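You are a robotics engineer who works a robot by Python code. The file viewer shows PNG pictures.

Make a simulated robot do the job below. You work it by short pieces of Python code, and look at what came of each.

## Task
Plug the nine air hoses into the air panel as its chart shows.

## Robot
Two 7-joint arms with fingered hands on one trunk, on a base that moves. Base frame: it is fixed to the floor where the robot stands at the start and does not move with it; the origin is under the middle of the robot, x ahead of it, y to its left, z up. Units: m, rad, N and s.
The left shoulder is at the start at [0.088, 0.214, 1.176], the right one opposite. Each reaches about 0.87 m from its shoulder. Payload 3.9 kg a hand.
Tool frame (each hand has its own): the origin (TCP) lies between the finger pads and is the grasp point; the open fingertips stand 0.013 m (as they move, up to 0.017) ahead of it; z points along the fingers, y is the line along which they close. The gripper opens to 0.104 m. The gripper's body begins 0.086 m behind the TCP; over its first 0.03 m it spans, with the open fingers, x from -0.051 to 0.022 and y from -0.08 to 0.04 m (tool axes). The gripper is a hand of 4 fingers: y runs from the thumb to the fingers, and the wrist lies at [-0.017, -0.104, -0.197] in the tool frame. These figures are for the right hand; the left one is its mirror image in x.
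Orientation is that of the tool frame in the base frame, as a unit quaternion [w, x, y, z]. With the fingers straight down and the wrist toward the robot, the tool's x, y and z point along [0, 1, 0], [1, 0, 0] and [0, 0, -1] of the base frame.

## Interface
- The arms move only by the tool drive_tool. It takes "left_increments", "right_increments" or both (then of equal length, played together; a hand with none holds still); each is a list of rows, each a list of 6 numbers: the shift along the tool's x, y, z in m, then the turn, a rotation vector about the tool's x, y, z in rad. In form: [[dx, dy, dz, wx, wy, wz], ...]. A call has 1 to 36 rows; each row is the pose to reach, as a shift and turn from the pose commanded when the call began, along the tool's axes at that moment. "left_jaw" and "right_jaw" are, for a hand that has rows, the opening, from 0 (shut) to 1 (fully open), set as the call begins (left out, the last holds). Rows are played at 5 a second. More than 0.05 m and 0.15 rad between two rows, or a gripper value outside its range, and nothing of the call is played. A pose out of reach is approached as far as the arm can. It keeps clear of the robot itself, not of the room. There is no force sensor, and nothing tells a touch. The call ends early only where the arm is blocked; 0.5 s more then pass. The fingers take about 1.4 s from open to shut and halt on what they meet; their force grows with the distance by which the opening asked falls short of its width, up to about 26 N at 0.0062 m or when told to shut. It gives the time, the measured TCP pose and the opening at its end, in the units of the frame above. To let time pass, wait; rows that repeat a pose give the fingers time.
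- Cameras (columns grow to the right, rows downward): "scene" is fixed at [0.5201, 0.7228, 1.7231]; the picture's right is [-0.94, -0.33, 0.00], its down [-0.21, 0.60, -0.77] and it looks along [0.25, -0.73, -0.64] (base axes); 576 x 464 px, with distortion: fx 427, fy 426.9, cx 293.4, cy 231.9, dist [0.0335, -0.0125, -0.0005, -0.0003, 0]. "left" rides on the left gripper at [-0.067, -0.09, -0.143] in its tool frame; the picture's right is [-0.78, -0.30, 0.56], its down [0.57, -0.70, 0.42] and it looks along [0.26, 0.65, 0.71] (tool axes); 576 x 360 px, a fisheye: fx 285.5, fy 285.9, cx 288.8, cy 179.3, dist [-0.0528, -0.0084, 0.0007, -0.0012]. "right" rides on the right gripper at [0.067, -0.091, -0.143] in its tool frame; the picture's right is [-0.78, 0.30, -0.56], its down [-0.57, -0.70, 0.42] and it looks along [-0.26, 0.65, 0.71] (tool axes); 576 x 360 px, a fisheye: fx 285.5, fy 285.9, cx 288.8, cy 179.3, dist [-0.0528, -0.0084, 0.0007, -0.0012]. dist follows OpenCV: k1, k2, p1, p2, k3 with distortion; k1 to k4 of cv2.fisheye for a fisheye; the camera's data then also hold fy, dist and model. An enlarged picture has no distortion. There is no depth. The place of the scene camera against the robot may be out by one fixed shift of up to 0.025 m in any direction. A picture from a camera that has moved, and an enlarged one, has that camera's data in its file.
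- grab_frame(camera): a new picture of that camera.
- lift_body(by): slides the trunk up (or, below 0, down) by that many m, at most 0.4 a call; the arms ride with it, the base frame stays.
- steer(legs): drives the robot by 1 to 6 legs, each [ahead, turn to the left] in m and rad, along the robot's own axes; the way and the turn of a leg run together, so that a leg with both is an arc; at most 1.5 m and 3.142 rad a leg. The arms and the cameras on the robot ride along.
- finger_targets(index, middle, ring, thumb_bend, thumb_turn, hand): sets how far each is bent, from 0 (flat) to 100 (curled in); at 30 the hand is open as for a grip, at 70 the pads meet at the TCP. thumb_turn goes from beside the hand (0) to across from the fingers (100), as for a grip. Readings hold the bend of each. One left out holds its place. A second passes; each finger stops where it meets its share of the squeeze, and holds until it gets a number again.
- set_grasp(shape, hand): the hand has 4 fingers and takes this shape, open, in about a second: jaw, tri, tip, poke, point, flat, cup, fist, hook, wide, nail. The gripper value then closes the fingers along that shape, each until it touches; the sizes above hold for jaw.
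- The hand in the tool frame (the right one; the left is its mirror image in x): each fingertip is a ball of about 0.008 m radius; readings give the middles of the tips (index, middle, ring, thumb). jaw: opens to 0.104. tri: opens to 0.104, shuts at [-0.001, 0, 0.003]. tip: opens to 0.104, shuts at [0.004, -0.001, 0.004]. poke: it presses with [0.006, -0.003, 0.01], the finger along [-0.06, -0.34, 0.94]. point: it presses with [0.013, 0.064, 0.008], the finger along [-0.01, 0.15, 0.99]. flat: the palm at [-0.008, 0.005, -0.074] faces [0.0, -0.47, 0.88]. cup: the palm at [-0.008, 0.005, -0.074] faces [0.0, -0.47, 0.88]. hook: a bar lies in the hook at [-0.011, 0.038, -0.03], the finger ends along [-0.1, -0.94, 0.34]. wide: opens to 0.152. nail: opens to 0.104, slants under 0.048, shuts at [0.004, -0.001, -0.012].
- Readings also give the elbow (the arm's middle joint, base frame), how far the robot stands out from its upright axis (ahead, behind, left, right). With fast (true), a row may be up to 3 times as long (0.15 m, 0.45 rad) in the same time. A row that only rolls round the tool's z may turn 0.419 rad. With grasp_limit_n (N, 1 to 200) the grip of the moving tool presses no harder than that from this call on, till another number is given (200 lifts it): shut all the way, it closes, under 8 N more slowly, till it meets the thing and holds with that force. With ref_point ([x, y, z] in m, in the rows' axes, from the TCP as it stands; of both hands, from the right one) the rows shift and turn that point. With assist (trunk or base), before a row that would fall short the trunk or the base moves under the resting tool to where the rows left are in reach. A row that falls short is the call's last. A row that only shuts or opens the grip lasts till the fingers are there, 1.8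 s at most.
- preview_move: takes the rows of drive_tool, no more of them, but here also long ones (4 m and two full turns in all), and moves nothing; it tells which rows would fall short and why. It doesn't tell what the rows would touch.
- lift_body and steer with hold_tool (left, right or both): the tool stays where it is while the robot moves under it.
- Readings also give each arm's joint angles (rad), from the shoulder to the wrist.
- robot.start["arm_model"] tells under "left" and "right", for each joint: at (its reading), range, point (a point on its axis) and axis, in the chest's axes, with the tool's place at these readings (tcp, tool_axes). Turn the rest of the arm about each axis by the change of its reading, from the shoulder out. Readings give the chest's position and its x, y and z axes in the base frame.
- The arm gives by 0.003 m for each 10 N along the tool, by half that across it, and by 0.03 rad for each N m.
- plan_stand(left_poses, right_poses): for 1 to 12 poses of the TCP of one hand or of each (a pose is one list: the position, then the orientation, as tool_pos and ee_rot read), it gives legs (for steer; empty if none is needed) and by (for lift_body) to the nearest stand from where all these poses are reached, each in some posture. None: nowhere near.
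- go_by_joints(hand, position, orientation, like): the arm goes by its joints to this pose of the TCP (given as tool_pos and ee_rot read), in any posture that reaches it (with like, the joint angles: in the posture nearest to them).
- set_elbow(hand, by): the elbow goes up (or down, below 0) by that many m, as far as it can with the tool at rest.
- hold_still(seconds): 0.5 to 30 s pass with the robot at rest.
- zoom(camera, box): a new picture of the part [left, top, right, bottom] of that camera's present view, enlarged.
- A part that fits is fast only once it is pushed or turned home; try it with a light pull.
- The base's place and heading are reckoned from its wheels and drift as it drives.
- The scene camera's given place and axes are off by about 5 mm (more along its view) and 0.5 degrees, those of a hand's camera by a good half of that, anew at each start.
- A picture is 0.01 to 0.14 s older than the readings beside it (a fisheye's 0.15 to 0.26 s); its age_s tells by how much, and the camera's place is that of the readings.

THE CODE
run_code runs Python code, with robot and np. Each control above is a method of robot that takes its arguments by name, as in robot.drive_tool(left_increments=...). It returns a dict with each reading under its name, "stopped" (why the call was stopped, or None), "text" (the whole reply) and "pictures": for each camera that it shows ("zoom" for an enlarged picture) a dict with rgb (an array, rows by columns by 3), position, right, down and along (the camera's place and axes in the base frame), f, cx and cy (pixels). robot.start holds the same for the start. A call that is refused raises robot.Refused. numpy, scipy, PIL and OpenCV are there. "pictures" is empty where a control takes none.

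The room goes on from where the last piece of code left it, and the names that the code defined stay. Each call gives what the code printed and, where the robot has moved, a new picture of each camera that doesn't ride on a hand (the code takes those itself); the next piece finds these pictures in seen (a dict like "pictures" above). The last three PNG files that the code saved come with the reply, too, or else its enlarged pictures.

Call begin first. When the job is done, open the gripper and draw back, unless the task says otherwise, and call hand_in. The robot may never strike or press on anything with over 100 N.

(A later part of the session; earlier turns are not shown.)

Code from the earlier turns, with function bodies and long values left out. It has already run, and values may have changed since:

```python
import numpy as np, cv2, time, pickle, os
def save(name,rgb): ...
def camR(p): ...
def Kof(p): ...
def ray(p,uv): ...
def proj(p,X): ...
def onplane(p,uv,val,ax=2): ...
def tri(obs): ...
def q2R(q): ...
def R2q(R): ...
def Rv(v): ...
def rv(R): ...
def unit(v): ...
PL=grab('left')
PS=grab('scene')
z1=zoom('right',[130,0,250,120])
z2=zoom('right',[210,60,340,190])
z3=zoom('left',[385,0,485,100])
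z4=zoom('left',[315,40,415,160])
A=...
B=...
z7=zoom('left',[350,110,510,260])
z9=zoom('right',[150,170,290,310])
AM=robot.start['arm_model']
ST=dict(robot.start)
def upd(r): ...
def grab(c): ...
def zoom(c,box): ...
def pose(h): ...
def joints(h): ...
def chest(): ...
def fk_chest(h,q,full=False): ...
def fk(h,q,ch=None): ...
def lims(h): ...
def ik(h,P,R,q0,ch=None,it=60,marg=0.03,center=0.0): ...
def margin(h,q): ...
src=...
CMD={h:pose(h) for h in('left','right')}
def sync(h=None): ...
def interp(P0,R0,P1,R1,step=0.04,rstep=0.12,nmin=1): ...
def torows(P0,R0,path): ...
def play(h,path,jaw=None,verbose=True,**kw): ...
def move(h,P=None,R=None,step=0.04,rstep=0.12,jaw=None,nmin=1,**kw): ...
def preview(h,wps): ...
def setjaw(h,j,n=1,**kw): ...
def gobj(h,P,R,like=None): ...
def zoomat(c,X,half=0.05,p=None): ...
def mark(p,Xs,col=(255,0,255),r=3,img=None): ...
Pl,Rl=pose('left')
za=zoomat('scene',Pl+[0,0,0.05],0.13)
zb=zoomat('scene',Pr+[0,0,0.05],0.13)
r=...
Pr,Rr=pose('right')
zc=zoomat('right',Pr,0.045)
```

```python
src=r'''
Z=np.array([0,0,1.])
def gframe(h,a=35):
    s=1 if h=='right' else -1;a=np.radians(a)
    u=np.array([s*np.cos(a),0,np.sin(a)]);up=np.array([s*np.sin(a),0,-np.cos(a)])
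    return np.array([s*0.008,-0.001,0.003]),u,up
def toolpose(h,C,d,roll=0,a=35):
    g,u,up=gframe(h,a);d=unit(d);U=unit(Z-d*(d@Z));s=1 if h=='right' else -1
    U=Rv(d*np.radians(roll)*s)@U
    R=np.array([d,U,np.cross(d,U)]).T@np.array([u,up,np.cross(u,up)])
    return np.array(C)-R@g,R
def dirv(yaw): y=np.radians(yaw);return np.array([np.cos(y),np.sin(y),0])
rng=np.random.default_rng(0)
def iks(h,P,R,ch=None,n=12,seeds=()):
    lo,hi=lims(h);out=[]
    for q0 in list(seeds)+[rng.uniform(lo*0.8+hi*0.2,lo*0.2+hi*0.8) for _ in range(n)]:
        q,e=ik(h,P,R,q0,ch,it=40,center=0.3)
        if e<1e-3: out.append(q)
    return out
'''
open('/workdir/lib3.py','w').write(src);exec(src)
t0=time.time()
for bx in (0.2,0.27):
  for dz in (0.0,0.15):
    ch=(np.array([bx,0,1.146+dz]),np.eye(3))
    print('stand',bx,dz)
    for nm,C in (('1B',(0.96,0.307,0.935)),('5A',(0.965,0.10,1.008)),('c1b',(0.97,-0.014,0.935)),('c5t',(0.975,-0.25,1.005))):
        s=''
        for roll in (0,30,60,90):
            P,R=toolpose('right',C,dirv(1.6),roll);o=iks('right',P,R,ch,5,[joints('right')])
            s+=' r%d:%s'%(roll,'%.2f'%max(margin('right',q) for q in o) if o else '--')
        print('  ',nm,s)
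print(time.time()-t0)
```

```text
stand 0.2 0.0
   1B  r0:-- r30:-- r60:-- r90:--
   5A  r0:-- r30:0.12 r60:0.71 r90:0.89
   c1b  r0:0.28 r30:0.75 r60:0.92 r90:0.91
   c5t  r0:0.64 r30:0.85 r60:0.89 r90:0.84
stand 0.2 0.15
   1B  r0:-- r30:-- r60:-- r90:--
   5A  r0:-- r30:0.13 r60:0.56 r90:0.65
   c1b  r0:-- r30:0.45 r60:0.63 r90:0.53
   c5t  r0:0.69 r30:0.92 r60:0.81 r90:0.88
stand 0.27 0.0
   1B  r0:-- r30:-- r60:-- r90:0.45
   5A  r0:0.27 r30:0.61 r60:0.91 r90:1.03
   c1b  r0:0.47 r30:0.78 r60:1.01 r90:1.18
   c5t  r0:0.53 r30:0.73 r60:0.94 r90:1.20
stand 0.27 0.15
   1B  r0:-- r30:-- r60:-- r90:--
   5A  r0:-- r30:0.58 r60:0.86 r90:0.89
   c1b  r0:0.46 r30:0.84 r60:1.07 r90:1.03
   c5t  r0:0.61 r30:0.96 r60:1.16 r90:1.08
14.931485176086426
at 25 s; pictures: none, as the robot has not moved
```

```python
L={'wA1':(z7,(21,300),(40,290)),'wA2':(z7,(64,327),(83,314)),'wB1':(z7,(94,207),(115,207)),'wB2':(z7,(68,237),(89,240)),'gA1':(z7,(143,140),(147,158)),'gA2':(z7,(153,138),(162,153)),'y1':(z7,(141,346),(162,331)),'y2':(z7,(163,369),(186,356)),'bA1':(z7,(186,409),(202,386)),'bA2':(z7,(228,437),(241,411)),'bB1':(z7,(333,78),(326,98)),'bB2':(z7,(348,78),(347,96)),
'rA1':(z9,(109,252),(155,235)),'rA2':(z9,(133,311),(178,291)),'rB1':(z9,(446,446),(424,414)),'rB2':(z9,(417,479),(392,449)),'gB1':(z9,(508,45),(497,67)),'gB2':(z9,(535,66),(526,87))}
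PL0={}
t0=time.time()
for k,(p,a,b) in L.items():
    T,C=onplane(p,[a,b],0.845);d=unit(T-C);PL0[k]=(C,d)
    s=''
    for dz in (0.0,0.2):
      ch=(np.array([0.25,0,1.146+dz]),np.eye(3))
      for h in ('left','right'):
        P,R=toolpose(h,C,d);o=iks(h,P,R,ch,4,[joints(h)])
        s+='  %s%.1f:%s'%(h[0],dz,'%.2f'%max(margin(h,q) for q in o) if o else '----')
    print(k,C.round(3),round(np.degrees(np.arctan2(d[1],d[0]))),s)
print(time.time()-t0)
```

```text
wA1 [0.866 0.336 0.845] 83   l0.0:0.22  r0.0:0.20  l0.2:----  r0.2:----
wA2 [0.804 0.309 0.845] 92   l0.0:0.10  r0.0:0.48  l0.2:----  r0.2:----
wB1 [0.906 0.201 0.845] 47   l0.0:0.21  r0.0:0.39  l0.2:----  r0.2:----
wB2 [0.887 0.25  0.845] 40   l0.0:0.39  r0.0:0.10  l0.2:----  r0.2:----
gA1 [0.941 0.132 0.845] -24   l0.0:0.59  r0.0:----  l0.2:0.51  r0.2:----
gA2 [0.934 0.116 0.845] -11   l0.0:0.67  r0.0:----  l0.2:0.47  r0.2:----
y1 [0.734 0.249 0.845] 95   l0.0:0.18  r0.0:0.67  l0.2:0.23  r0.2:0.26
y2 [0.696 0.245 0.845] 89   l0.0:0.20  r0.0:0.58  l0.2:0.30  r0.2:0.31
bA1 [0.66  0.251 0.845] 114   l0.0:0.21  r0.0:0.52  l0.2:0.32  r0.2:0.55
bA2 [0.62  0.237 0.845] 121   l0.0:0.26  r0.0:0.57  l0.2:0.40  r0.2:0.65
bB1 [ 0.868 -0.048  0.845] -52   l0.0:0.64  r0.0:----  l0.2:0.55  r0.2:----
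bB2 [ 0.855 -0.062  0.845] -41   l0.0:0.45  r0.0:0.17  l0.2:0.44  r0.2:----
rA1 [ 0.643 -0.057  0.845] 144   l0.0:0.37  r0.0:0.57  l0.2:----  r0.2:0.81
rA2 [ 0.619 -0.089  0.845] 145   l0.0:0.60  r0.0:----  l0.2:----  r0.2:0.76
rB1 [ 0.629 -0.281  0.845] -115   l0.0:0.65  r0.0:0.28  l0.2:0.41  r0.2:0.34
rB2 [ 0.598 -0.269  0.845] -110   l0.0:0.55  r0.0:0.26  l0.2:0.51  r0.2:0.43
gB1 [ 0.923 -0.218  0.845] -1   l0.0:----  r0.0:0.60  l0.2:----  r0.2:0.58
gB2 [ 0.924 -0.251  0.845] 1   l0.0:----  r0.0:0.65  l0.2:----  r0.2:0.52
16.993107557296753
at 25 s; pictures: none, as the robot has not moved
```

```python
r=upd(robot.steer(legs=[[0.15,0]]));sync();print(r['text'])
for c in ['left','right']: save(c+'.png',grab(c)['rgb'])
```

```text
t: 26.9
left_tool_pos: [0.6441, 0.3476, 1.4511]
left_ee_rot: [0.001, 0.707, 0.707, 0.001]
left_gripper_width: 0.0173
left_shape: tip
left_bend: [63.0, 93.0, 95.0, 65.0, 100.0]
left_fingertips: [[-0.0087, 0.0166, 0.0032], [0.0117, -0.0036, -0.0458], [0.0298, -0.0065, -0.0545], [0.0006, -0.0181, 0.0023]]
left_joint angles: [2.07, 1.333, -0.881, 1.269, 1.562, -2.011, 0.44]
left_elbow: [0.3775, 0.4099, 1.3397]
right_tool_pos: [0.6425, -0.0942, 1.3653]
right_ee_rot: [0.001, 0.707, 0.707, 0.002]
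right_gripper_width: 0.0294
right_shape: fingers
right_bend: [61.0, 100.0, 100.0, 59.0, 89.0]
right_fingertips: [[0.0073, 0.0194, 0.0044], [-0.0108, -0.0082, -0.0559], [-0.0301, -0.0099, -0.0621], [0.0161, -0.0254, 0.0029]]
right_joint angles: [1.953, 0.995, -0.766, 1.333, -1.744, 1.979, -2.414]
right_elbow: [0.4498, -0.3434, 1.3266]
trunk travel left (down, up): [-0.6, 0.34]
robot x, y, heading: [0.1501, -0.0021, -0.0]
stands out: [0.539, 0.235, 0.482, 0.424]
chest position: [0.1471, 0.0012, 1.1475]
chest axes: [[1.0, -0.0002, 0.0027], [0.0002, 1.0, 0.0], [-0.0027, 0.0, 1.0]]
at 27 s; pictures: scene, left.png, right.png
```

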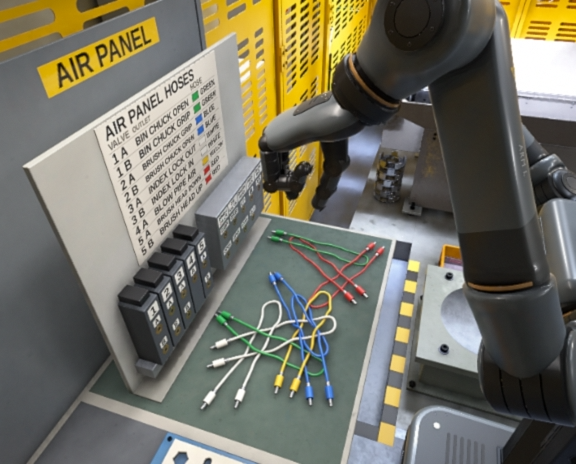

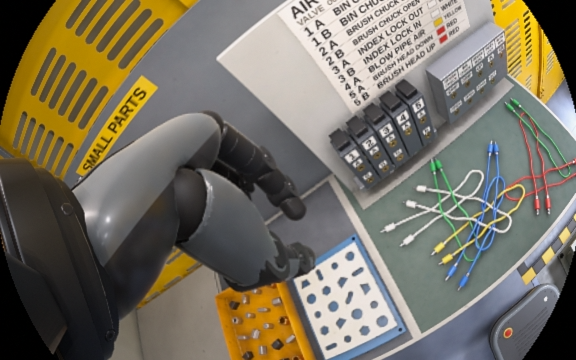

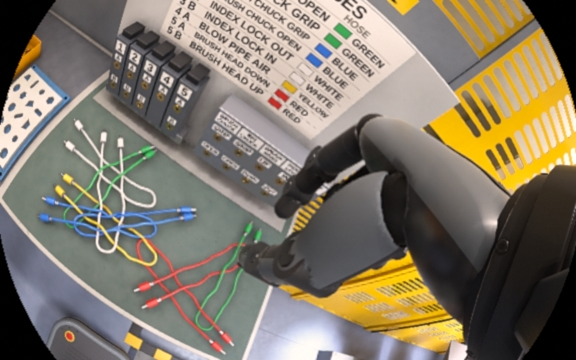

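```python
r=upd(robot.steer(legs=[[0.11,0]]));sync();print(r['robot x, y, heading'],r['chest position'],r['stands out'])
for h,y in (('right',-0.17),('left',0.25)):
    P,R=toolpose(h,(0.82,y,1.10),dirv(0),45)
    o=iks(h,P,R,None,14,[joints(h)])
    print(h,joints(h))
    for q in o: print('  ',q.round(2),round(margin(h,q),2),fk(h,q)[2][3].round(2))
    print(preview(h,interp(*CMD[h],P,R,0.1,0.3))['text'])
```

```text
[0.2619, -0.0006, -0.008] [0.261, -0.0003, 1.1473] [0.542, 0.235, 0.482, 0.424]
right [ 1.953  0.995 -0.766  1.332 -1.744  1.981 -2.414]
   [ 1.36  1.5  -0.99  1.97 -1.59  1.39 -0.33] 0.54 [ 0.48 -0.47  1.23]
   [ 1.18  1.43 -0.76  1.96 -1.66  1.48 -0.34] 0.52 [ 0.49 -0.47  1.2 ]
every row is in reach
right fingertips at the last pose, as now bent (base frame): [[0.821, -0.183, 1.086], [0.771, -0.192, 1.131], [0.752, -0.186, 1.129], [0.827, -0.156, 1.121]]
left [ 2.072  1.332 -0.881  1.267  1.562 -2.011  0.438]
   [ 1.34  1.79 -1.05  2.33  1.6  -1.23  2.92] 0.08 [0.4  0.49 1.25]
   [-0.21  2.22  0.44  2.22  1.85 -0.96  2.85] 0.15 [0.38 0.45 1.33]
   [-0.57  2.1   0.82  2.21  1.73 -1.08  2.88] 0.12 [0.38 0.47 1.29]
   [ 1.04  1.75 -0.73  2.32  1.58 -1.28  2.92] 0.08 [0.41 0.49 1.23]
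   [-0.15  2.28  0.36  2.23  1.9  -0.91  2.84] 0.16 [0.37 0.44 1.34]
   [ 0.72  1.62 -0.37  2.3   1.51 -1.42  2.92] 0.09 [0.42 0.5  1.19]
   [ 0.94  1.66 -0.61  1.93 -1.53  1.36 -0.57] 0.58 [0.42 0.49 1.21]
   [ 2.54 -0.37  2.39  1.94 -1.62 -1.25  1.01] 0.03 [ 0.49 -0.    1.31]
   [ 2.6  -0.37  2.44  2.32  1.63  1.22 -2.5 ] 0.03 [ 0.48 -0.    1.32]
   [-0.27  2.27  0.35  1.87 -1.08  0.94 -0.72] 0.3 [0.39 0.44 1.33]
every row is in reach
left fingertips at the last pose, as now bent (base frame): [[0.82, 0.261, 1.087], [0.776, 0.268, 1.123], [0.756, 0.263, 1.122], [0.813, 0.234, 1.109]]
at 29 s; pictures: scene
```

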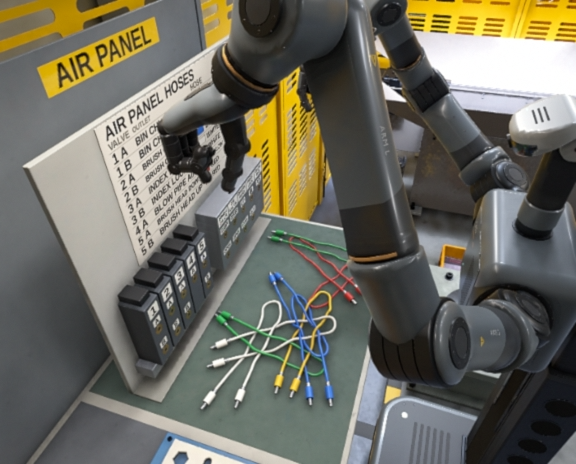

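```python
P,R=toolpose('right',(0.78,-0.20,1.15),dirv(0),45)
print(move('right',P,R,step=0.03,rstep=0.1));print(joints('right'),fk('right',joints('right'))[0],pose('right')[0],rv(fk('right',joints('right'))[1].T@pose('right')[1]))
P,R=toolpose('left',(0.74,0.27,1.25),dirv(0),45)
q,e=ik('left',P,R,[0.94,1.66,-0.61,1.93,-1.53,1.36,-0.57],center=0.3);print(q,e)
try:
    r=gobj('left',P,R,q);print(r['text'])
except robot.Refused as ex: print('refused',ex)
```

```text
True
[ 1.415  1.703 -0.939  2.044 -1.419  1.428 -0.419] [ 0.7709 -0.2006  1.1475] [ 0.7714 -0.1989  1.1474] [-0.0015  0.0008 -0.0016]
[ 1.1762  1.8921 -0.5083  1.8864 -1.2146  1.6279 -0.6694] 8.869770502106468e-05
t: 38.0
left_tool_pos: [0.7323, 0.2686, 1.2464]
left_ee_rot: [0.277, -0.116, 0.881, -0.365]
left_gripper_width: 0.0173
left_shape: tip
left_bend: [63.0, 93.0, 95.0, 65.0, 100.0]
left_fingertips: [[-0.0087, 0.0166, 0.0032], [0.0117, -0.0036, -0.0458], [0.0298, -0.0065, -0.0545], [0.0006, -0.0181, 0.0023]]
left_joint angles: [1.274, 1.894, -0.607, 1.892, -1.215, 1.628, -0.665]
left_elbow: [0.3705, 0.4891, 1.2678]
right_tool_pos: [0.7707, -0.1987, 1.1484]
right_ee_rot: [-0.365, 0.881, -0.114, 0.279]
right_gripper_width: 0.0294
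right_shape: fingers
right_bend: [61.0, 100.0, 100.0, 59.0, 89.0]
right_fingertips: [[0.0073, 0.0194, 0.0044], [-0.0108, -0.0082, -0.0559], [-0.0301, -0.0099, -0.0621], [0.0161, -0.0254, 0.0029]]
right_joint angles: [1.417, 1.702, -0.939, 2.042, -1.419, 1.431, -0.421]
right_elbow: [0.4259, -0.4826, 1.2553]
trunk travel left (down, up): [-0.6, 0.34]
robot x, y, heading: [0.2618, -0.0006, -0.008]
stands out: [0.539, 0.235, 0.563, 0.558]
chest position: [0.2611, 0.0018, 1.1466]
chest axes: [[1.0, -0.0018, -0.0003], [0.0018, 1.0, -0.0001], [0.0003, 0.0001, 1.0]]
at 38 s; pictures: scene
```

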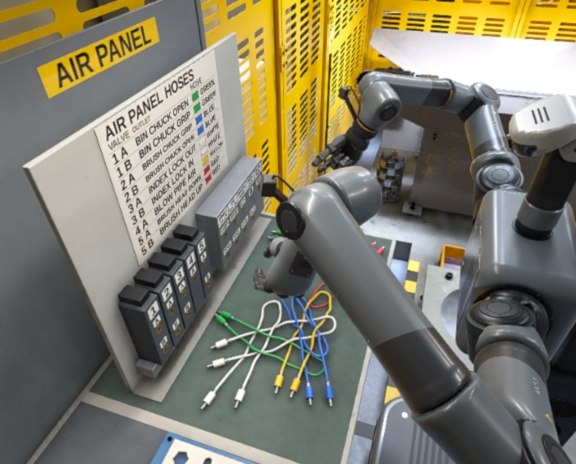

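```python
t0=time.time()
pl=grab('left');pr=grab('right');print(time.time()-t0)
save('left.png',pl['rgb']);save('right.png',pr['rgb'])
print({k:v for k,v in pl.items() if k!='rgb'});print(pose('left'))
za=zoomat('scene',pose('right')[0]+[0,0,0.08],0.16);save('a.png',za['rgb']);print(time.time()-t0)
```

```text
3.527583360671997
{'position': array([0.7052, 0.3147, 1.4213]), 'right': array([ 0.9553, -0.2173,  0.2004]), 'down': array([-0.2257, -0.974 ,  0.0193]), 'along': array([ 0.191 , -0.0638, -0.9795]), 'f': 285.5, 'cx': 288.8, 'cy': 179.3, 'fy': 285.9, 'dist': array([-0.0528, -0.0084,  0.0007, -0.0012]), 'model': 'fisheye', 'age_s': 0.215}
(array([0.7323, 0.2686, 1.2464]), array([[-0.8196, -0.0022,  0.573 ],
       [-0.4068,  0.7065, -0.5791],
       [-0.4036, -0.7077, -0.5799]]))
6.634799003601074
at 38 s; pictures: left.png, right.png, a.png
```

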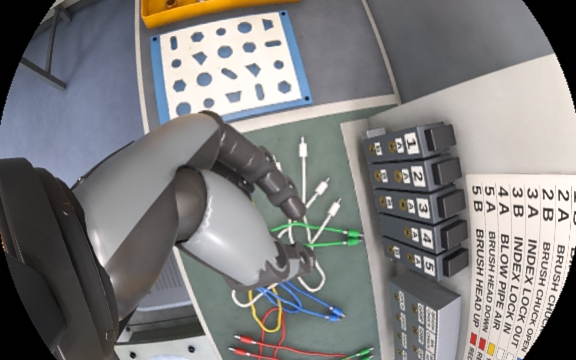

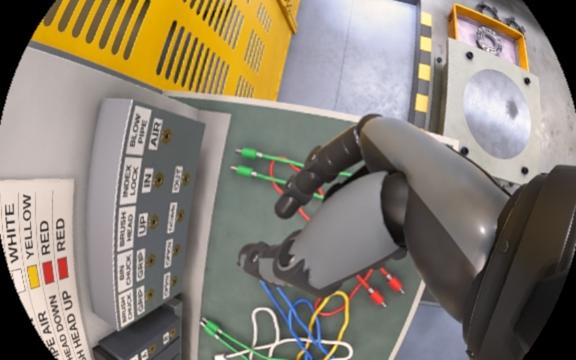

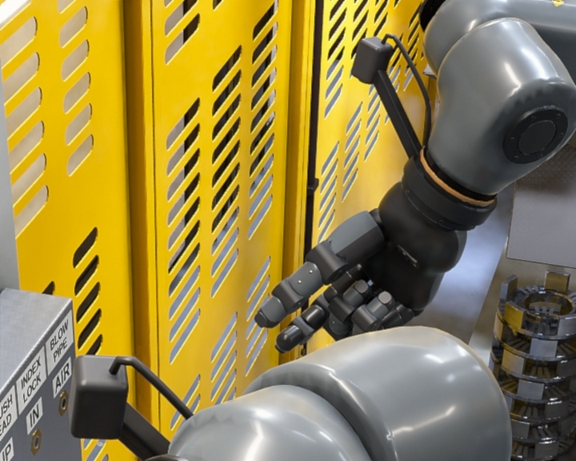

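```python
PORT={}
for k,(a,b) in A.items(): PORT[k]=tri([(z1,a),(z4,b)])[0]
for k,(a,b) in B.items(): PORT[k]=tri([(z2,a),(z3,b)])[0]
PORT['c5t']=PORT['c4t']+(PORT['c4t']-PORT['c1t'])/3
def pitchv(yaw,pit): y,p=np.radians([yaw,pit]);return np.array([np.cos(y)*np.cos(p),np.sin(y)*np.cos(p),np.sin(p)])
P,R=toolpose('right',(0.84,-0.14,1.0),pitchv(0,35),45)
print(preview('right',interp(*CMD['right'],P,R,0.1,0.3))['text'])
move('right',P,R)
pr=grab('right');save('right.png',mark(pr,list(PORT.values())))
za=zoomat('right',PORT['c3t'],0.03,pr);save('a.png',mark(za,list(PORT.values())))
za=zoomat('right',PORT['c3b'],0.03,pr);save('b.png',mark(za,list(PORT.values())));print(za['f'],pr['position'],joints('right'))
```

```text
every row is in reach
right fingertips at the last pose, as now bent (base frame): [[0.849, -0.153, 0.989], [0.782, -0.162, 0.997], [0.768, -0.156, 0.985], [0.834, -0.126, 1.021]]
2148.8 [ 0.7143 -0.1866  1.1214] [ 1.07   1.414 -1.122  2.316 -2.705  1.084  0.335]
at 40 s; pictures: scene, right.png, a.png, b.png
```

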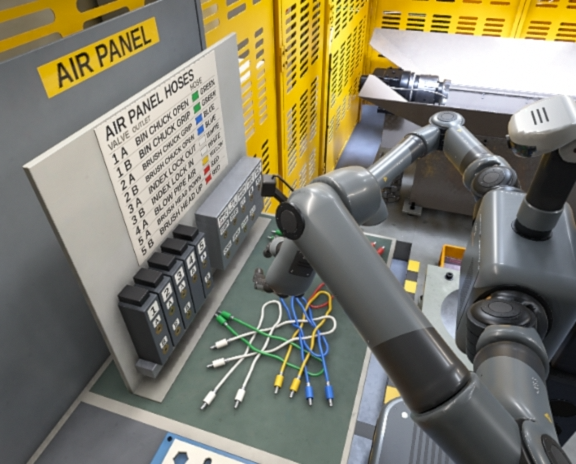

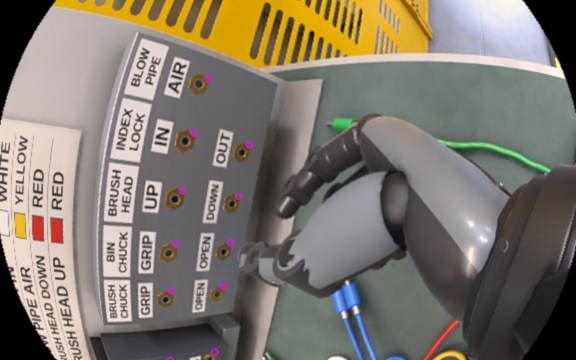

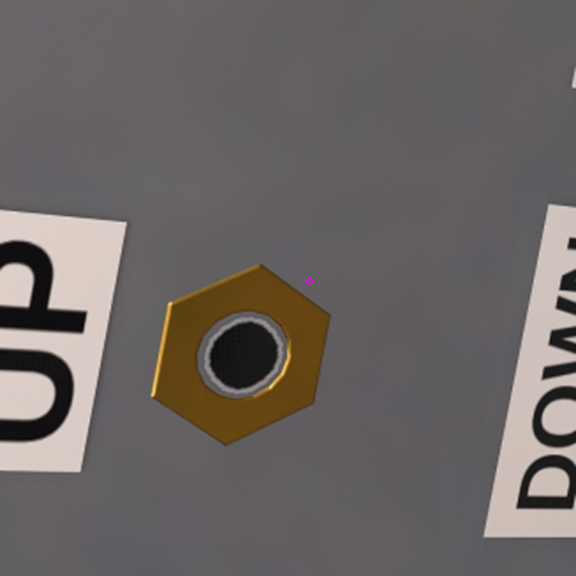

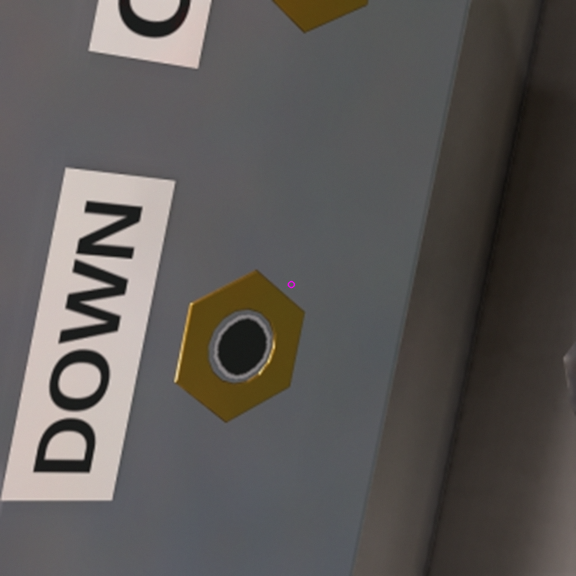

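```python
src=r'''
def rectify(p,O,ex,ey,w,h,res):
    nx,ny=int(round(w/res)),int(round(h/res))
    xs=(np.arange(nx)-(nx-1)/2)*res;ys=(np.arange(ny)-(ny-1)/2)*res
    G=np.array(O)[None,None]+xs[None,:,None]*np.array(ex)+ys[:,None,None]*np.array(ey)
    uv=proj(p,G.reshape(-1,3)).reshape(ny,nx,2).astype(np.float32)
    return cv2.remap(np.ascontiguousarray(p['rgb']),uv[...,0],uv[...,1],cv2.INTER_LINEAR),G
def findport(p,X,win=0.05,dbg=False):
    uv=proj(p,X);H,W=p['rgb'].shape[:2]
    if not(0<uv[0]<W and 0<uv[1]<H) or (X-p['position'])@p['along']<0.02: return None
    res=0.0002;im,G=rectify(p,X,[0,-1,0],[0,0,-1],win,win,res)
    f=im.astype(np.float32);s=(f[...,0]+f[...,1])/2-f[...,2]
    s=cv2.GaussianBlur(s/(f.sum(2)/3+25),(0,0),1)
    hs=cv2.cvtColor(im,cv2.COLOR_RGB2HSV)
    m=(s>0.33)&(hs[...,0]>10)&(hs[...,0]<34)
    m=cv2.morphologyEx(m.astype(np.uint8),cv2.MORPH_CLOSE,np.ones((5,5),np.uint8))
    cs,_=cv2.findContours(m,cv2.RETR_EXTERNAL,cv2.CHAIN_APPROX_NONE);best=None
    for c in cs:
        hl=cv2.convexHull(c);Ar=cv2.contourArea(hl)*res*res*1e6
        if not 290<Ar<560: continue
        M=cv2.moments(hl);cx,cy=M['m10']/M['m00'],M['m01']/M['m00']
        ev=np.linalg.eigvalsh([[M['mu20'],M['mu11']],[M['mu11'],M['mu02']]])
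        x,y,w,h=cv2.boundingRect(hl)
        if ev[0]/ev[1]<0.8 or x<1 or y<1 or x+w>=m.shape[1] or y+h>=m.shape[0] or cv2.contourArea(c)<0.9*cv2.contourArea(hl): continue
        n=(m.shape[0]-1)/2;Y=X+np.array([0,-(cx-n)*res,-(cy-n)*res]);dd=np.linalg.norm(Y-X)
        if best is None or dd<best[0]: best=(dd,Y,Ar,ev[0]/ev[1])
    if best is None: return None
    return proj(p,best[1]),best[1],best[2],best[3]
def zoomset(c,Xs,p=None,pad=0.025):
    p=p or grab(c);uv=np.atleast_2d(proj(p,Xs));d=np.linalg.norm(np.atleast_2d(Xs)-p['position'],axis=1).min();m=p['f']*pad/d
    W,H=p['rgb'].shape[1],p['rgb'].shape[0]
    lo=np.maximum(uv.min(0)-m,0);hi=np.minimum(uv.max(0)+m,[W,H])
    if (hi-lo<12).any(): return None
    return zoom(c,[lo[0],lo[1],hi[0],hi[1]])
'''
open('/workdir/lib4.py','w').write(src);exec(src)
for k in PORT: PORT[k]=PORT[k]+np.array([0,0.007,0.005])
VK=[k for k in PORT if k[0]!='c'];CK=[k for k in PORT if k[0]=='c']
OBS=[]
def collect(c,groups=(VK,CK),show=None):
    p=grab(c);n=0
    for g in groups:
        Xs=np.array([PORT[k] for k in g]);uv=proj(p,Xs);H,W=p['rgb'].shape[:2]
        ok=(uv[:,0]>5)&(uv[:,0]<W-5)&(uv[:,1]>5)&(uv[:,1]<H-5)&((Xs-p['position'])@p['along']>0.05)
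        if ok.sum()<2: continue
        z=zoomset(c,Xs[ok],p);got=[]
        for k in g:
            o=findport(z,PORT[k],0.056)
            if o is not None:
                OBS.append(dict(cam=c,k=k,uv=o[0],p={a:b for a,b in z.items() if a!='rgb'},pose=pose(c) if c!='scene' else None,view=(c,ST['t'])));got.append(o[1]);n+=1
                if show: print(k,(o[1]-PORT[k]).round(4),round(o[2]),round(o[3],2))
        if show and got: save(show+g[0]+'.png',mark(z,got))
    print(c,'found',n)
collect('right',show='r');collect('scene',show='s')
```

```text
c1t [0.     0.0056 0.0012] 364 0.95
c1b [0.     0.0053 0.0014] 357 0.95
c2t [0.     0.0048 0.002 ] 360 0.96
c2b [0.     0.0059 0.0023] 348 0.97
c3t [0.     0.0032 0.0019] 358 0.98
c3b [0.     0.003  0.0019] 338 0.96
c4t [0.     0.0033 0.0029] 361 0.97
c4b [0.     0.0038 0.0025] 349 0.96
c5t [0.     0.0018 0.0034] 361 0.96
right found 9
scene found 0
at 40 s; pictures: rc1t.png
```

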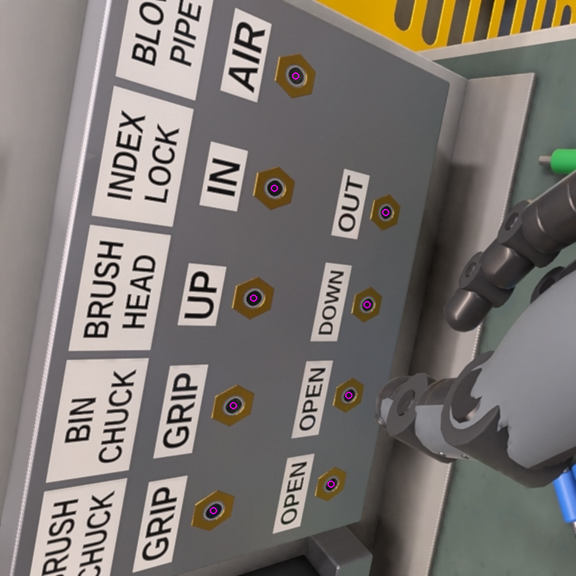

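```python
src=r'''
ZT=0.838
HS=np.array([[0.008,0.016,0.003,0.009],[0.008,-0.018,0.003,0.009],[0.012,0.035,-0.03,0.011],[0.012,0.04,-0.07,0.014],[-0.036,0.035,-0.035,0.01],[-0.034,0.0,-0.035,0.01],[-0.04,0.04,-0.08,0.014],[0.008,-0.032,-0.02,0.011],[0.005,-0.045,-0.055,0.018],[-0.012,-0.01,-0.10,0.04],[-0.015,-0.05,-0.135,0.04],[-0.017,-0.104,-0.197,0.055],[0.07,-0.098,-0.151,0.024]])
def spheres(h,P,R,q=None):
    S=HS.copy()
    if h=='left':S[:,0]*=-1
    W=np.c_[P+S[:,:3]@R.T,S[:,3]]
    if q is not None:
        pts=fk(h,q)[2];ex=[]
        w=pts[5]-fk(h,q)[3][5]*((pts[5]-pts[4])@fk(h,q)[3][5])
        for t in (0,0.33,0.66,1): ex.append(np.r_[pts[4]*(1-t)+w*t,0.05])
        ex.append(np.r_[pts[3],0.065]);W=np.vstack([W,ex])
    return W
def boxd(X,lo,hi):
    d=np.maximum(np.maximum(np.array(lo)-X,X-np.array(hi)),0);o=np.linalg.norm(d,axis=1)
    ins=np.minimum(X-np.array(lo),np.array(hi)-X).min(1);return np.where(o>0,o,-ins)
def clear(h,P,R,q=None,skip=0):
    W=spheres(h,P,R,q)[skip:];X=W[:,:3];Xs=X.copy();Xs[:,0]-=FACE[1]*X[:,1]+FACE[0]
    D=[boxd(X,(0.55,-0.37,0.7),(1.2,1.5,ZT)),boxd(X,(0.55,0.42,0.7),(0.95,1.2,ZT+0.05)),boxd(Xs,(0,-0.29,0.8),(0.2,0.35,1.10)),boxd(Xs,(0.07,-0.36,0.8),(0.3,0.42,1.5)),boxd(X,(1.12,-2,0),(2,2,2.2))]
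    D=np.array(D)-W[:,3];i=np.unravel_index(D.argmin(),D.shape);return float(D.min()),(int(i[0]),int(i[1])+skip)
FACE=(0.982,-0.028)
def otherd(h,P,R,q):
    o='left' if h=='right' else 'right';A_=spheres(h,P,R,q);B_=spheres(o,*pose(o),joints(o))
    return float((np.linalg.norm(A_[:,None,:3]-B_[None,:,:3],axis=2)-A_[:,None,3]-B_[None,:,3]).min())
def simpath(h,path,q=None,skip=0):
    q=joints(h) if q is None else q;mm=9;cl=(9,None);od=9;em=0;jump=0
    for P,R in path:
        q1,e=ik(h,P,R,q,it=24,center=0.1);jump=max(jump,np.abs(q1-q).max());q=q1
        em=max(em,e);mm=min(mm,margin(h,q));cl=min(cl,clear(h,P,R,q,skip));od=min(od,otherd(h,P,R,q))
    return dict(err=round(em,4),marg=round(mm,2),clear=(round(cl[0],3),cl[1]),other=round(od,3),jump=round(float(jump),2),q=q.round(2))
def smove(h,P,R=None,step=0.04,rstep=0.12,minclear=0.02,minother=0.02,**kw):
    R=CMD[h][1] if R is None else R
    path=interp(*CMD[h],np.array(P,float),R,step,rstep);return splay(h,path,minclear,minother,**kw)
def splay(h,path,minclear=0.02,minother=0.02,**kw):
    s=simpath(h,path)
    if s['clear'][0]<minclear or s['other']<minother: print('NOT MOVED',s);return False
    for i in range(0,1):
        t=preview(h,path[:36])['text'] if sum(np.linalg.norm(rv(a[1].T@b[1])) for a,b in zip([CMD[h]]+path[:35],path[:36]))<2.9 else 'every row'
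    if not t.startswith('every row'): print('NOT MOVED',t[:600],s);return False
    return play(h,path,**kw)
'''
open('/workdir/lib5.py','w').write(src);exec(src)
for o in OBS: PORT[o['k']]=onplane(o['p'],o['uv'],PORT[o['k']][0],0)
for k in VK: PORT[k]=PORT[k]+[0,0.005,0.002]
for C,d,roll in [((0.88,-0.10,1.0),pitchv(0,10),80),((0.86,-0.02,1.02),pitchv(35,20),70),((0.88,-0.16,1.02),pitchv(-20,15),20),((0.9,-0.2,0.97),pitchv(20,5),100)]:
    P,R=toolpose('right',C,d,roll)
    if smove('right',P,R): collect('right');print(joints('right'))
```

```text
right found 7
[ 1.059  1.386 -1.183  1.869 -1.511  0.463 -0.405]
right found 2
[ 0.949  1.148 -1.005  1.682 -1.136  0.677 -1.367]
right found 4
[ 1.609  0.977 -1.419  1.778 -2.154  1.766  0.204]
right found 0
[ 0.707  1.199 -0.942  1.297 -0.508  1.051 -1.642]
at 49 s; pictures: scene, 098_zoom.png, 102_zoom.png, 103_zoom.png
```

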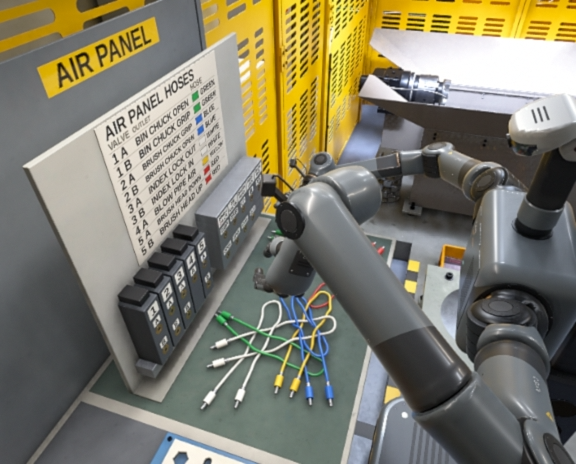

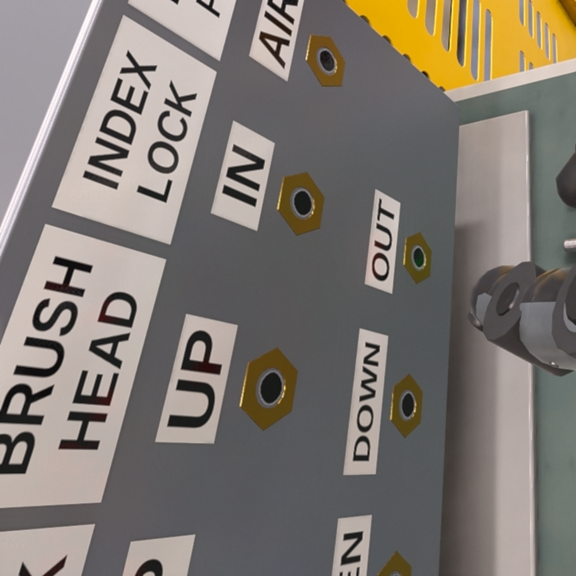

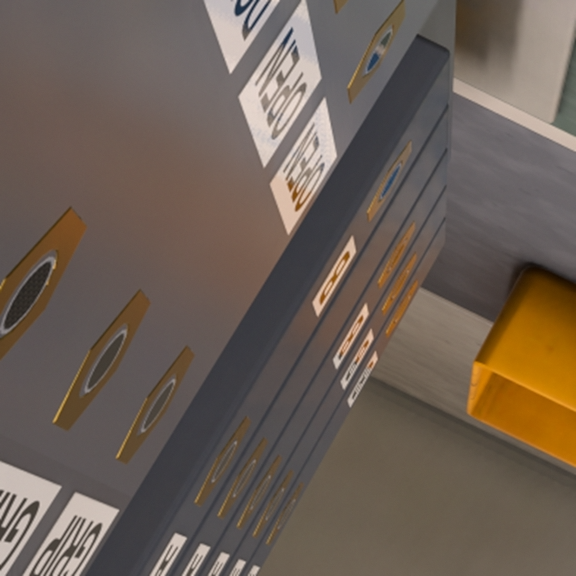

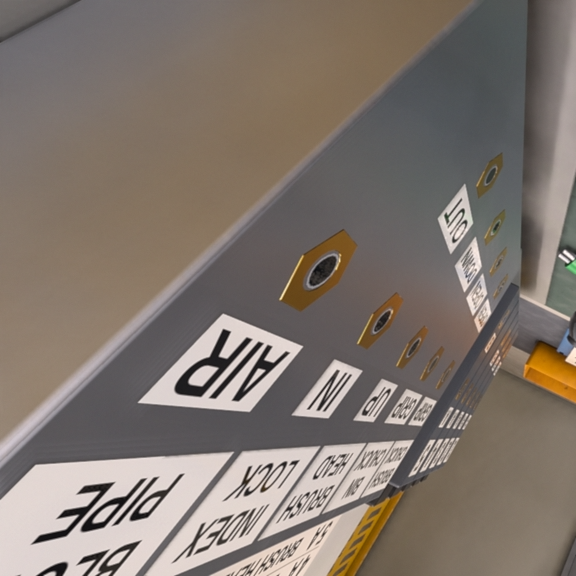

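```python
for C,d,roll in [((0.80,-0.12,1.02),pitchv(15,25),75),((0.80,0.02,1.0),pitchv(20,25),50),((0.78,-0.25,1.1),pitchv(0,20),60)]:
    P,R=toolpose('right',C,d,roll)
    if smove('right',P,R): collect('right');print(joints('right'))
for C,d,roll in [((0.84,0.22,1.0),pitchv(0,30),45),((0.84,0.2,1.0),pitchv(-15,15),80),((0.83,0.08,1.02),pitchv(-20,25),60),((0.86,0.22,1.02),pitchv(20,15),20),((0.80,0.33,1.05),pitchv(-10,20),60)]:
    P,R=toolpose('left',C,d,roll)
    if smove('left',P,R): collect('left');print(joints('left'))
save('left.png',grab('left')['rgb'])
```

```text
right found 17
[ 0.613  1.635 -0.939  2.121 -0.948  0.208 -1.368]
right found 14
[ 1.215  1.127 -1.155  2.182 -2.377  0.96   0.047]
right found 14
[ 1.196  2.176 -1.248  2.283 -1.262  0.475 -0.756]
left found 2
[ 0.853  1.67  -0.927  2.272 -2.478  0.82   0.147]
left found 2
[ 0.559  1.62  -0.892  1.862 -0.578  0.545 -1.665]
left found 3
[ 1.133  1.51  -1.211  2.075 -1.796  0.431 -0.508]
left found 7
[ 1.456  1.189 -1.278  1.948 -2.218  1.775  0.122]
left found 5
[ 1.274  2.14  -1.676  2.061 -0.55   0.429 -1.843]
at 65 s; pictures: scene, left.png
```

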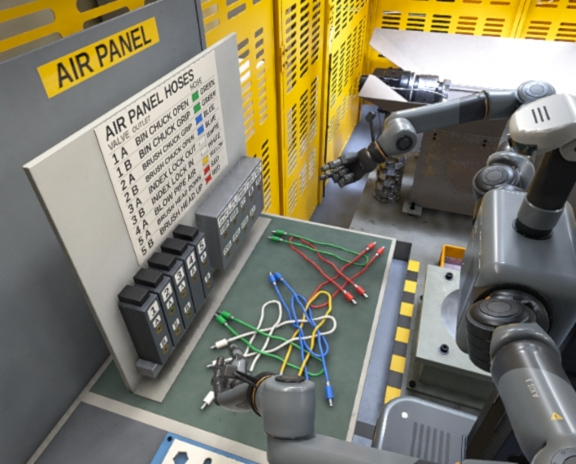

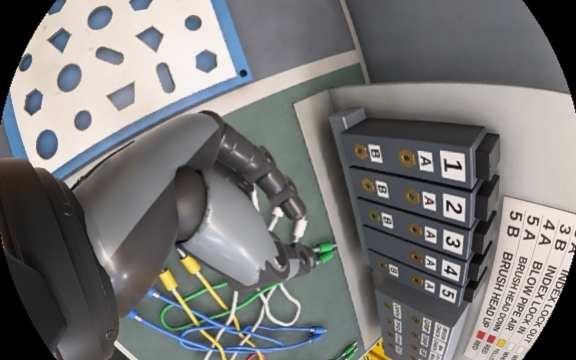

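```python
p=grab('left');z=zoomset('left',np.array([PORT[k] for k in VK]),p)
ims=[rectify(z,PORT[k],[0,-1,0],[0,0,-1],0.056,0.056,0.0004)[0] for k in VK[:8]]
zs=zoomset('scene',np.array([PORT[k] for k in VK]),pad=0.05)
ims2=[rectify(zs,PORT[k],[0,-1,0],[0,0,-1],0.112,0.112,0.0008)[0] for k in VK[:4]]
save('a.png',np.vstack([np.hstack(ims[:4]),np.hstack(ims[4:]),np.hstack(ims2)]))
print(ims[0][70,50],ims[0][70,5],ims[0][70,45:100:4])
save('b.png',mark(zs,np.array([PORT[k] for k in VK])))
```

```text
[45 44 43] [71 70 68] [[45 43 43]
 [45 45 44]
 [44 43 44]
 [44 42 43]
 [42 43 43]
 [44 43 43]
 [43 44 47]
 [60 61 67]
 [67 70 76]
 [67 69 76]
 [67 69 75]
 [66 68 75]
 [65 68 74]
 [65 68 74]]
at 65 s; pictures: a.png, b.png
```

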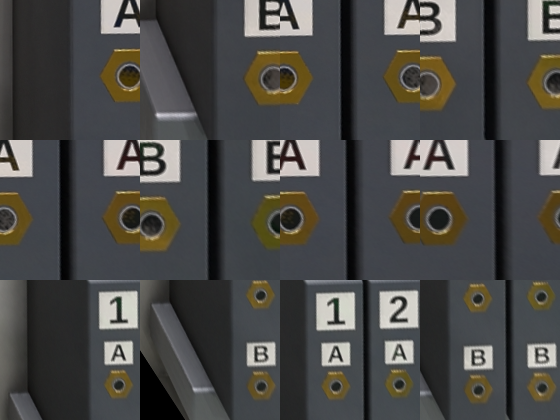

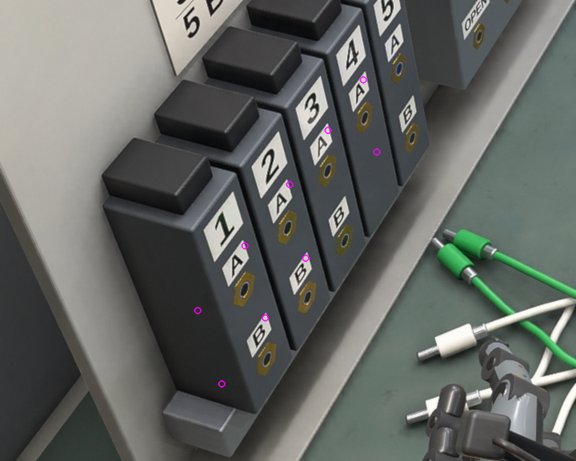

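```python
for k in PORT:
    os_=[o for o in OBS if o['k']==k and o['cam']=='right']
    if len(os_)>1:
        X,e=tri([(o['p'],o['uv']) for o in os_]);print(k,len(os_),X,(np.array(e)*1000).round(1))
for k in VK:
    os_=[o for o in OBS if o['k']==k]
    if len(os_)>1:
        X,e=tri([(o['p'],o['uv']) for o in os_]);print(k,[o['cam'][0] for o in os_],X,(np.array(e)*1000).round(1))
```

```text
1A 2 [0.9656 0.3035 1.0201] [0.5 0.5]
1B 2 [0.9656 0.3037 0.9499] [0.3 0.3]
2A 2 [0.966  0.2522 1.0202] [0.4 0.4]
2B 3 [0.9649 0.2509 0.9505] [0.4 0.8 0.9]
3A 2 [0.9667 0.2015 1.0203] [0.4 0.4]
3B 3 [0.9658 0.2007 0.9506] [0.3 0.7 0.8]
4A 3 [0.9661 0.1498 1.0206] [0.4 0.8 0.7]
5A 3 [0.967  0.1    1.0205] [0.4 0.7 0.6]
5B 3 [0.9676 0.1008 0.9506] [0.2 0.6 0.6]
c1t 5 [ 0.9683 -0.0139  1.021 ] [2.3 2.1 1.5 0.7 1.2]
c1b 4 [ 0.9699 -0.0132  0.9506] [1.7 0.6 0.7 0.6]
c2t 6 [ 0.9707 -0.0687  1.0209] [1.8 0.1 8.4 2.8 3.  2.7]
c2b 6 [ 0.9716 -0.0681  0.9512] [0.7 1.9 7.9 3.  3.5 3. ]
c3t 5 [ 0.9724 -0.1275  1.0194] [2.1 1.4 1.  1.4 1.2]
c3b 6 [ 0.9708 -0.128   0.9518] [2.  2.7 0.2 1.9 0.8 1.9]
c4t 5 [ 0.9737 -0.185   1.0191] [2.3 1.9 1.4 1.6 1.4]
c4b 5 [ 0.9731 -0.1847  0.9505] [2.1 3.1 1.3 2.1 2. ]
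c5t 2 [ 0.9813 -0.2418  1.0156] [0.6 0.6]
1A ['r', 'r', 'l', 'l'] [0.9652 0.3028 1.0203] [0.5 0.4 0.8 0.9]
1B ['r', 'r', 'l'] [0.9663 0.3048 0.9496] [0.4 0.2 0.3]
2A ['r', 'r', 'l'] [0.9669 0.2537 1.0199] [0.6 0.3 0.3]
2B ['r', 'r', 'r', 'l'] [0.9669 0.2544 0.9492] [0.2 0.7 1.4 0.8]
3A ['r', 'r', 'l', 'l'] [0.9679 0.2035 1.0196] [0.6 0.6 0.4 0.4]
3B ['r', 'r', 'r', 'l'] [0.968  0.2041 0.949 ] [0.3 0.8 1.3 0.8]
4A ['r', 'r', 'r', 'l', 'l'] [0.9692 0.1541 1.0192] [0.5 1.1 1.6 1.1 0.5]
5A ['r', 'r', 'r', 'l', 'l'] [0.9795 0.1129 1.0134] [ 4.8  3.3  4.2 12.7 11.4]
5B ['r', 'r', 'r', 'l'] [0.9704 0.1041 0.9487] [0.5 1.1 1.3 1.1]
at 65 s; pictures: none, as the robot has not moved
```

```python
src=r'''
from scipy.optimize import least_squares
CAL={c:np.zeros(6) for c in('left','right','scene')}
def corr(p,c,cal=None):
    x=CAL[c] if cal is None else cal;R=camR(p);R2=R@Rv(x[3:]);o=dict(p)
    o['position']=p['position']+R@x[:3];o['right'],o['down'],o['along']=R2.T;return o
def portgrid(g):
    x0,y0,z0,yaw,sv,so,gap,dz,dx=g;n=np.array([np.cos(yaw),np.sin(yaw),0]);l=np.array([-np.sin(yaw),np.cos(yaw),0]);O=np.array([x0,y0,z0]);o={}
    for i in range(5):
        o['%dA'%(i+1)]=O+l*sv*(4-i)+Z*dz
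        if i!=3:o['%dB'%(i+1)]=O+l*sv*(4-i)
        o['c%dt'%(i+1)]=O-l*(gap+so*i)+Z*dz+n*dx
        if i!=4:o['c%db'%(i+1)]=O-l*(gap+so*i)+n*dx
    return o
def ba(OBS,g0):
    def res(x):
        G=portgrid(x[:9]);cal={'left':x[9:15],'right':x[15:21],'scene':x[21:27]};r=[];cache={}
        for o in OBS:
            key=id(o['p']) if 'key' not in o else o['key']
            if 'dc' not in o: o['R']=camR(o['p']);o['dc']=o['R'].T@ray(o['p'],o['uv'])
            c=cal[o['cam']]
            if o['cam'] not in cache: cache[o['cam']]=Rv(c[3:])
            v=cache[o['cam']].T@(o['R'].T@(G[o['k']]-o['p']['position'])-c[:3])
            r.append(np.cross(o['dc'],v)/0.0005)
        return np.r_[np.ravel(r),x[9:12]/0.003,x[12:15]/0.006,x[15:18]/0.003,x[18:21]/0.006,x[21:24]/0.02,x[24:27]/0.01]
    s=least_squares(res,np.r_[g0,CAL['left'],CAL['right'],CAL['scene']],loss='cauchy',f_scale=2,x_scale=0.001)
    return s.x,np.linalg.norm(res(s.x)[:3*len(OBS)].reshape(-1,3),axis=1)*0.5
'''
open('/workdir/lib6.py','w').write(src);exec(src)
x,e=ba(OBS,[0.968,0.10,0.95,0.02,0.05,0.057,0.114,0.07,0]);print(x[:9],x[9:15],x[15:21],sep='\n')
from collections import defaultdict
def report(OBS,e):
    D=defaultdict(list)
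    for o,ee in zip(OBS,e):D[o['view']].append('%s:%.1f'%(o['k'],ee))
    for v in D:print(v,' '.join(D[v]))
report(OBS,e)
```

```text
[0.9702 0.103  0.9526 0.0183 0.0499 0.0578 0.1146 0.0695 0.0001]
[-0.0006 -0.0123  0.0009 -0.0437  0.0104  0.0186]
[-0.0044 -0.0005  0.0006 -0.0035  0.0025  0.0016]
('right', 39.7) c1t:1.7 c1b:1.6 c2t:2.2 c2b:2.2 c3t:2.8 c3b:2.9 c4t:3.5 c4b:3.7 c5t:4.3
('right', 41.5) c1t:1.9 c2t:0.8 c2b:2.9 c3t:0.7 c3b:3.0 c4t:2.2 c4b:4.0
('right', 43.0) c2t:11.5 c2b:11.6
('right', 46.2) c3t:1.4 c3b:1.0 c4t:0.8 c4b:0.5
('right', 51.0) 1A:0.5 1B:0.6 2A:0.3 2B:0.4 3A:0.1 3B:0.3 4A:0.1 5A:0.2 5B:0.3 c1t:0.6 c1b:0.4 c2t:0.6 c2b:0.4 c3t:0.5 c3b:0.3 c4t:0.4 c4b:0.3
('right', 52.5) 1A:1.1 1B:0.9 2A:0.9 2B:0.6 3A:0.7 3B:0.4 4A:0.7 5A:0.6 5B:0.1 c1t:0.4 c1b:0.1 c2t:0.2 c2b:0.2 c3b:0.6
('right', 54.6) 2B:0.7 3B:0.6 4A:0.3 5A:0.4 5B:0.6 c1t:0.9 c1b:0.7 c2t:0.9 c2b:0.7 c3t:0.9 c3b:0.7 c4t:0.8 c4b:0.5 c5t:0.5
('left', 56.5) 1A:1.9 3A:0.9
('left', 58.3) 5A:27.0 c2t:6.9
('left', 59.6) 4A:1.3 5A:1.7 5B:0.8
('left', 62.1) 1A:0.5 1B:2.2 2A:0.5 2B:1.4 3A:0.8 3B:1.3 4A:0.2
('left', 64.5) c2b:14.7 c3b:9.7 c4t:0.2 c4b:5.9 c5t:4.9
at 65 s; pictures: none, as the robot has not moved
```

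```python
PORT=portgrid([0.968,0.101,0.951,0.018,0.05,0.057,0.1146,0.07,0])
def det(c,keys,p=None,z=None):
    z=z or zoomset(c,np.array([PORT[k] for k in keys]),p);o={}
    for k in keys:
        f=findport(z,PORT[k],0.05)
        if f is not None:o[k]=f[1]-PORT[k]
    return o,z
P,R=toolpose('left',(0.84,0.22,1.0),pitchv(0,30),45);smove('left',P,R)
o,z=det('left',['1A','2A','3A','2B']);print(ST['t'],z['position'],o)
r=upd(robot.hold_still(seconds=0.5));o,z=det('left',['1A','2A','3A','2B']);print(ST['t'],z['position'],o)
r=upd(robot.hold_still(seconds=1.0));o,z=det('left',['1A','2A','3A','2B']);print(ST['t'],z['position'],o)
print(pose('left')[0],CMD['left'][0],rv(pose('left')[1].T@CMD['left'][1]))
save('a.png',mark(z,list(PORT.values())))
```

```text
66.0 [0.7229 0.2648 1.1312] {'1A': array([ 0.    ,  0.0003, -0.0016]), '2A': array([ 0.    ,  0.0005, -0.0015]), '3A': array([ 0.    ,  0.001 , -0.0013]), '2B': array([ 0.    ,  0.0007, -0.0011])}
66.5 [0.7229 0.2645 1.1322] {'1A': array([ 0.    ,  0.0012, -0.0012]), '2A': array([ 0.    ,  0.0015, -0.0015]), '3A': array([ 0.    ,  0.0017, -0.0018]), '2B': array([ 0.    ,  0.0017, -0.0016])}
67.5 [0.7235 0.2643 1.1317] {'1A': array([ 0.    ,  0.0006, -0.0009]), '2A': array([ 0.    ,  0.001 , -0.0009]), '3A': array([ 0.    ,  0.0015, -0.0008]), '2B': array([ 0.    ,  0.0009, -0.0005])}
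[0.8342 0.221  0.9949] [0.8339 0.2192 0.9939] [ 0.0002 -0.0001 -0.0044]
at 68 s; pictures: scene, a.png
```

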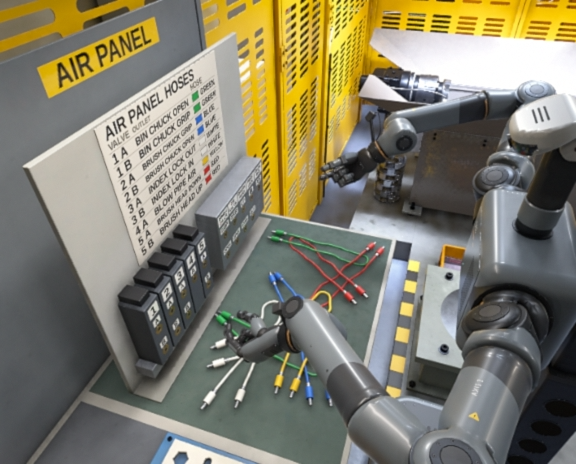

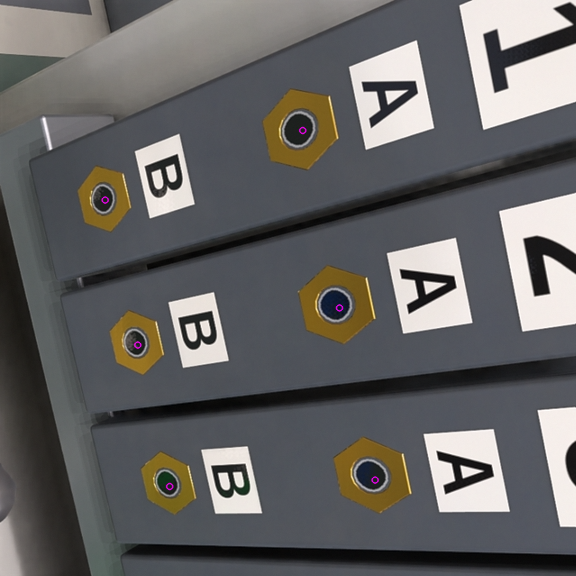

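```python
def reassoc(OBS):
    out=[]
    for o in OBS:
        p=corr(o['p'],o['cam']);d=ray(p,o['uv']);ds={k:np.linalg.norm(np.cross(d,X-p['position'])) for k,X in PORT.items()}
        ks=sorted(ds,key=ds.get)
        if ds[ks[0]]<0.008 and ds[ks[1]]>1.8*ds[ks[0]]: o['k']=ks[0];out.append(o)
    return out
OBS=reassoc(OBS);collect('left')
for C,d,roll in [((0.83,0.10,1.02),pitchv(-15,25),65),((0.80,0.33,1.05),pitchv(-10,25),65),((0.88,0.18,0.97),pitchv(0,5),50),((0.74,0.36,1.12),pitchv(10,35),60)]:
    P,R=toolpose('left',C,d,roll)
    if smove('left',P,R): collect('left')
x,e=ba(OBS,[0.968,0.10,0.95,0.02,0.05,0.057,0.114,0.07,0]);print(x[:9],x[9:15],x[15:21],sep='\n');report(OBS,e)
zs=zoomset('scene',np.array([PORT[k] for k in PORT]),pad=0.05);save('a.png',mark(zs,np.array(list(PORT.values()))))
```

```text
left found 9
left found 13
left found 17
left found 9
left found 10
[0.9711 0.1045 0.9538 0.0186 0.0503 0.058  0.1153 0.0699 0.    ]
[ 0.0028 -0.0019 -0.0034  0.0027  0.0009 -0.0034]
[-0.0056 -0.0003 -0.0008 -0.0041  0.002   0.0006]
('right', 39.7) c1t:2.5 c1b:2.2 c2t:2.9 c2b:2.8 c3t:3.4 c3b:3.4 c4t:4.0 c4b:4.2 c5t:4.7
('right', 41.5) c1t:1.7 c2t:0.6 c2b:2.7 c3t:0.4 c3b:2.6 c4t:1.7 c4b:3.4
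('right', 46.2) c3t:0.7 c3b:0.4 c4t:0.4 c4b:0.2
('right', 51.0) 1A:0.4 1B:0.5 2A:0.3 2B:0.3 3A:0.2 3B:0.1 4A:0.2 5A:0.2 5B:0.1 c1t:0.5 c1b:0.2 c2t:0.6 c2b:0.2 c3t:0.6 c3b:0.3 c4t:0.5 c4b:0.1
('right', 52.5) 1A:0.8 1B:0.5 2A:0.7 2B:0.3 3A:0.7 3B:0.2 4A:0.7 5A:0.6 5B:0.1 c1t:0.3 c1b:0.1 c2t:0.2 c2b:0.2 c3b:0.6
('right', 54.6) 2B:0.7 3B:0.7 4A:0.6 5A:0.6 5B:0.6 c1t:0.6 c1b:0.3 c2t:0.6 c2b:0.3 c3t:0.6 c3b:0.2 c4t:0.4 c4b:0.1 c5t:0.1
('left', 56.5) 1A:0.7 3A:0.6
('left', 58.3) 4A:2.6
('left', 59.6) 4A:3.1 5A:3.7 5B:3.5
('left', 62.1) 1A:1.3 1B:1.2 2A:1.3 2B:1.2 3A:1.2 3B:1.2 4A:1.1
('left', 64.5) c1b:0.3 c2b:0.4 c3t:0.4 c3b:0.5 c4t:0.5
('left', 67.5) 1A:1.2 1B:1.4 2A:1.0 2B:1.2 3A:0.8 3B:0.9 4A:0.6 5A:0.5 5B:0.5
('left', 69.0) 3A:4.0 3B:4.5 4A:3.5 5A:3.3 5B:3.8 c1t:3.7 c1b:4.2 c2t:4.3 c2b:4.7 c3t:4.9 c3b:5.3 c4t:5.6 c4b:6.0
('left', 70.7) 1A:2.4 1B:2.3 2A:2.3 2B:2.3 3A:2.1 3B:2.1 4A:1.9 5A:1.6 5B:1.8 c1t:0.9 c1b:1.1 c2t:0.6 c2b:0.7 c3t:0.3 c3b:0.4 c4t:0.5 c5t:0.7
('left', 72.5) 1A:1.4 1B:1.7 2A:1.3 2B:1.5 3A:1.1 3B:1.5 4A:0.9 5A:0.6 5B:1.1
('left', 74.8) 1A:1.3 2A:0.9 2B:1.2 3A:0.6 4A:0.6 5A:0.7 5B:0.5 c1t:0.9 c1b:0.5 c2b:0.4
at 75 s; pictures: scene, a.png
```

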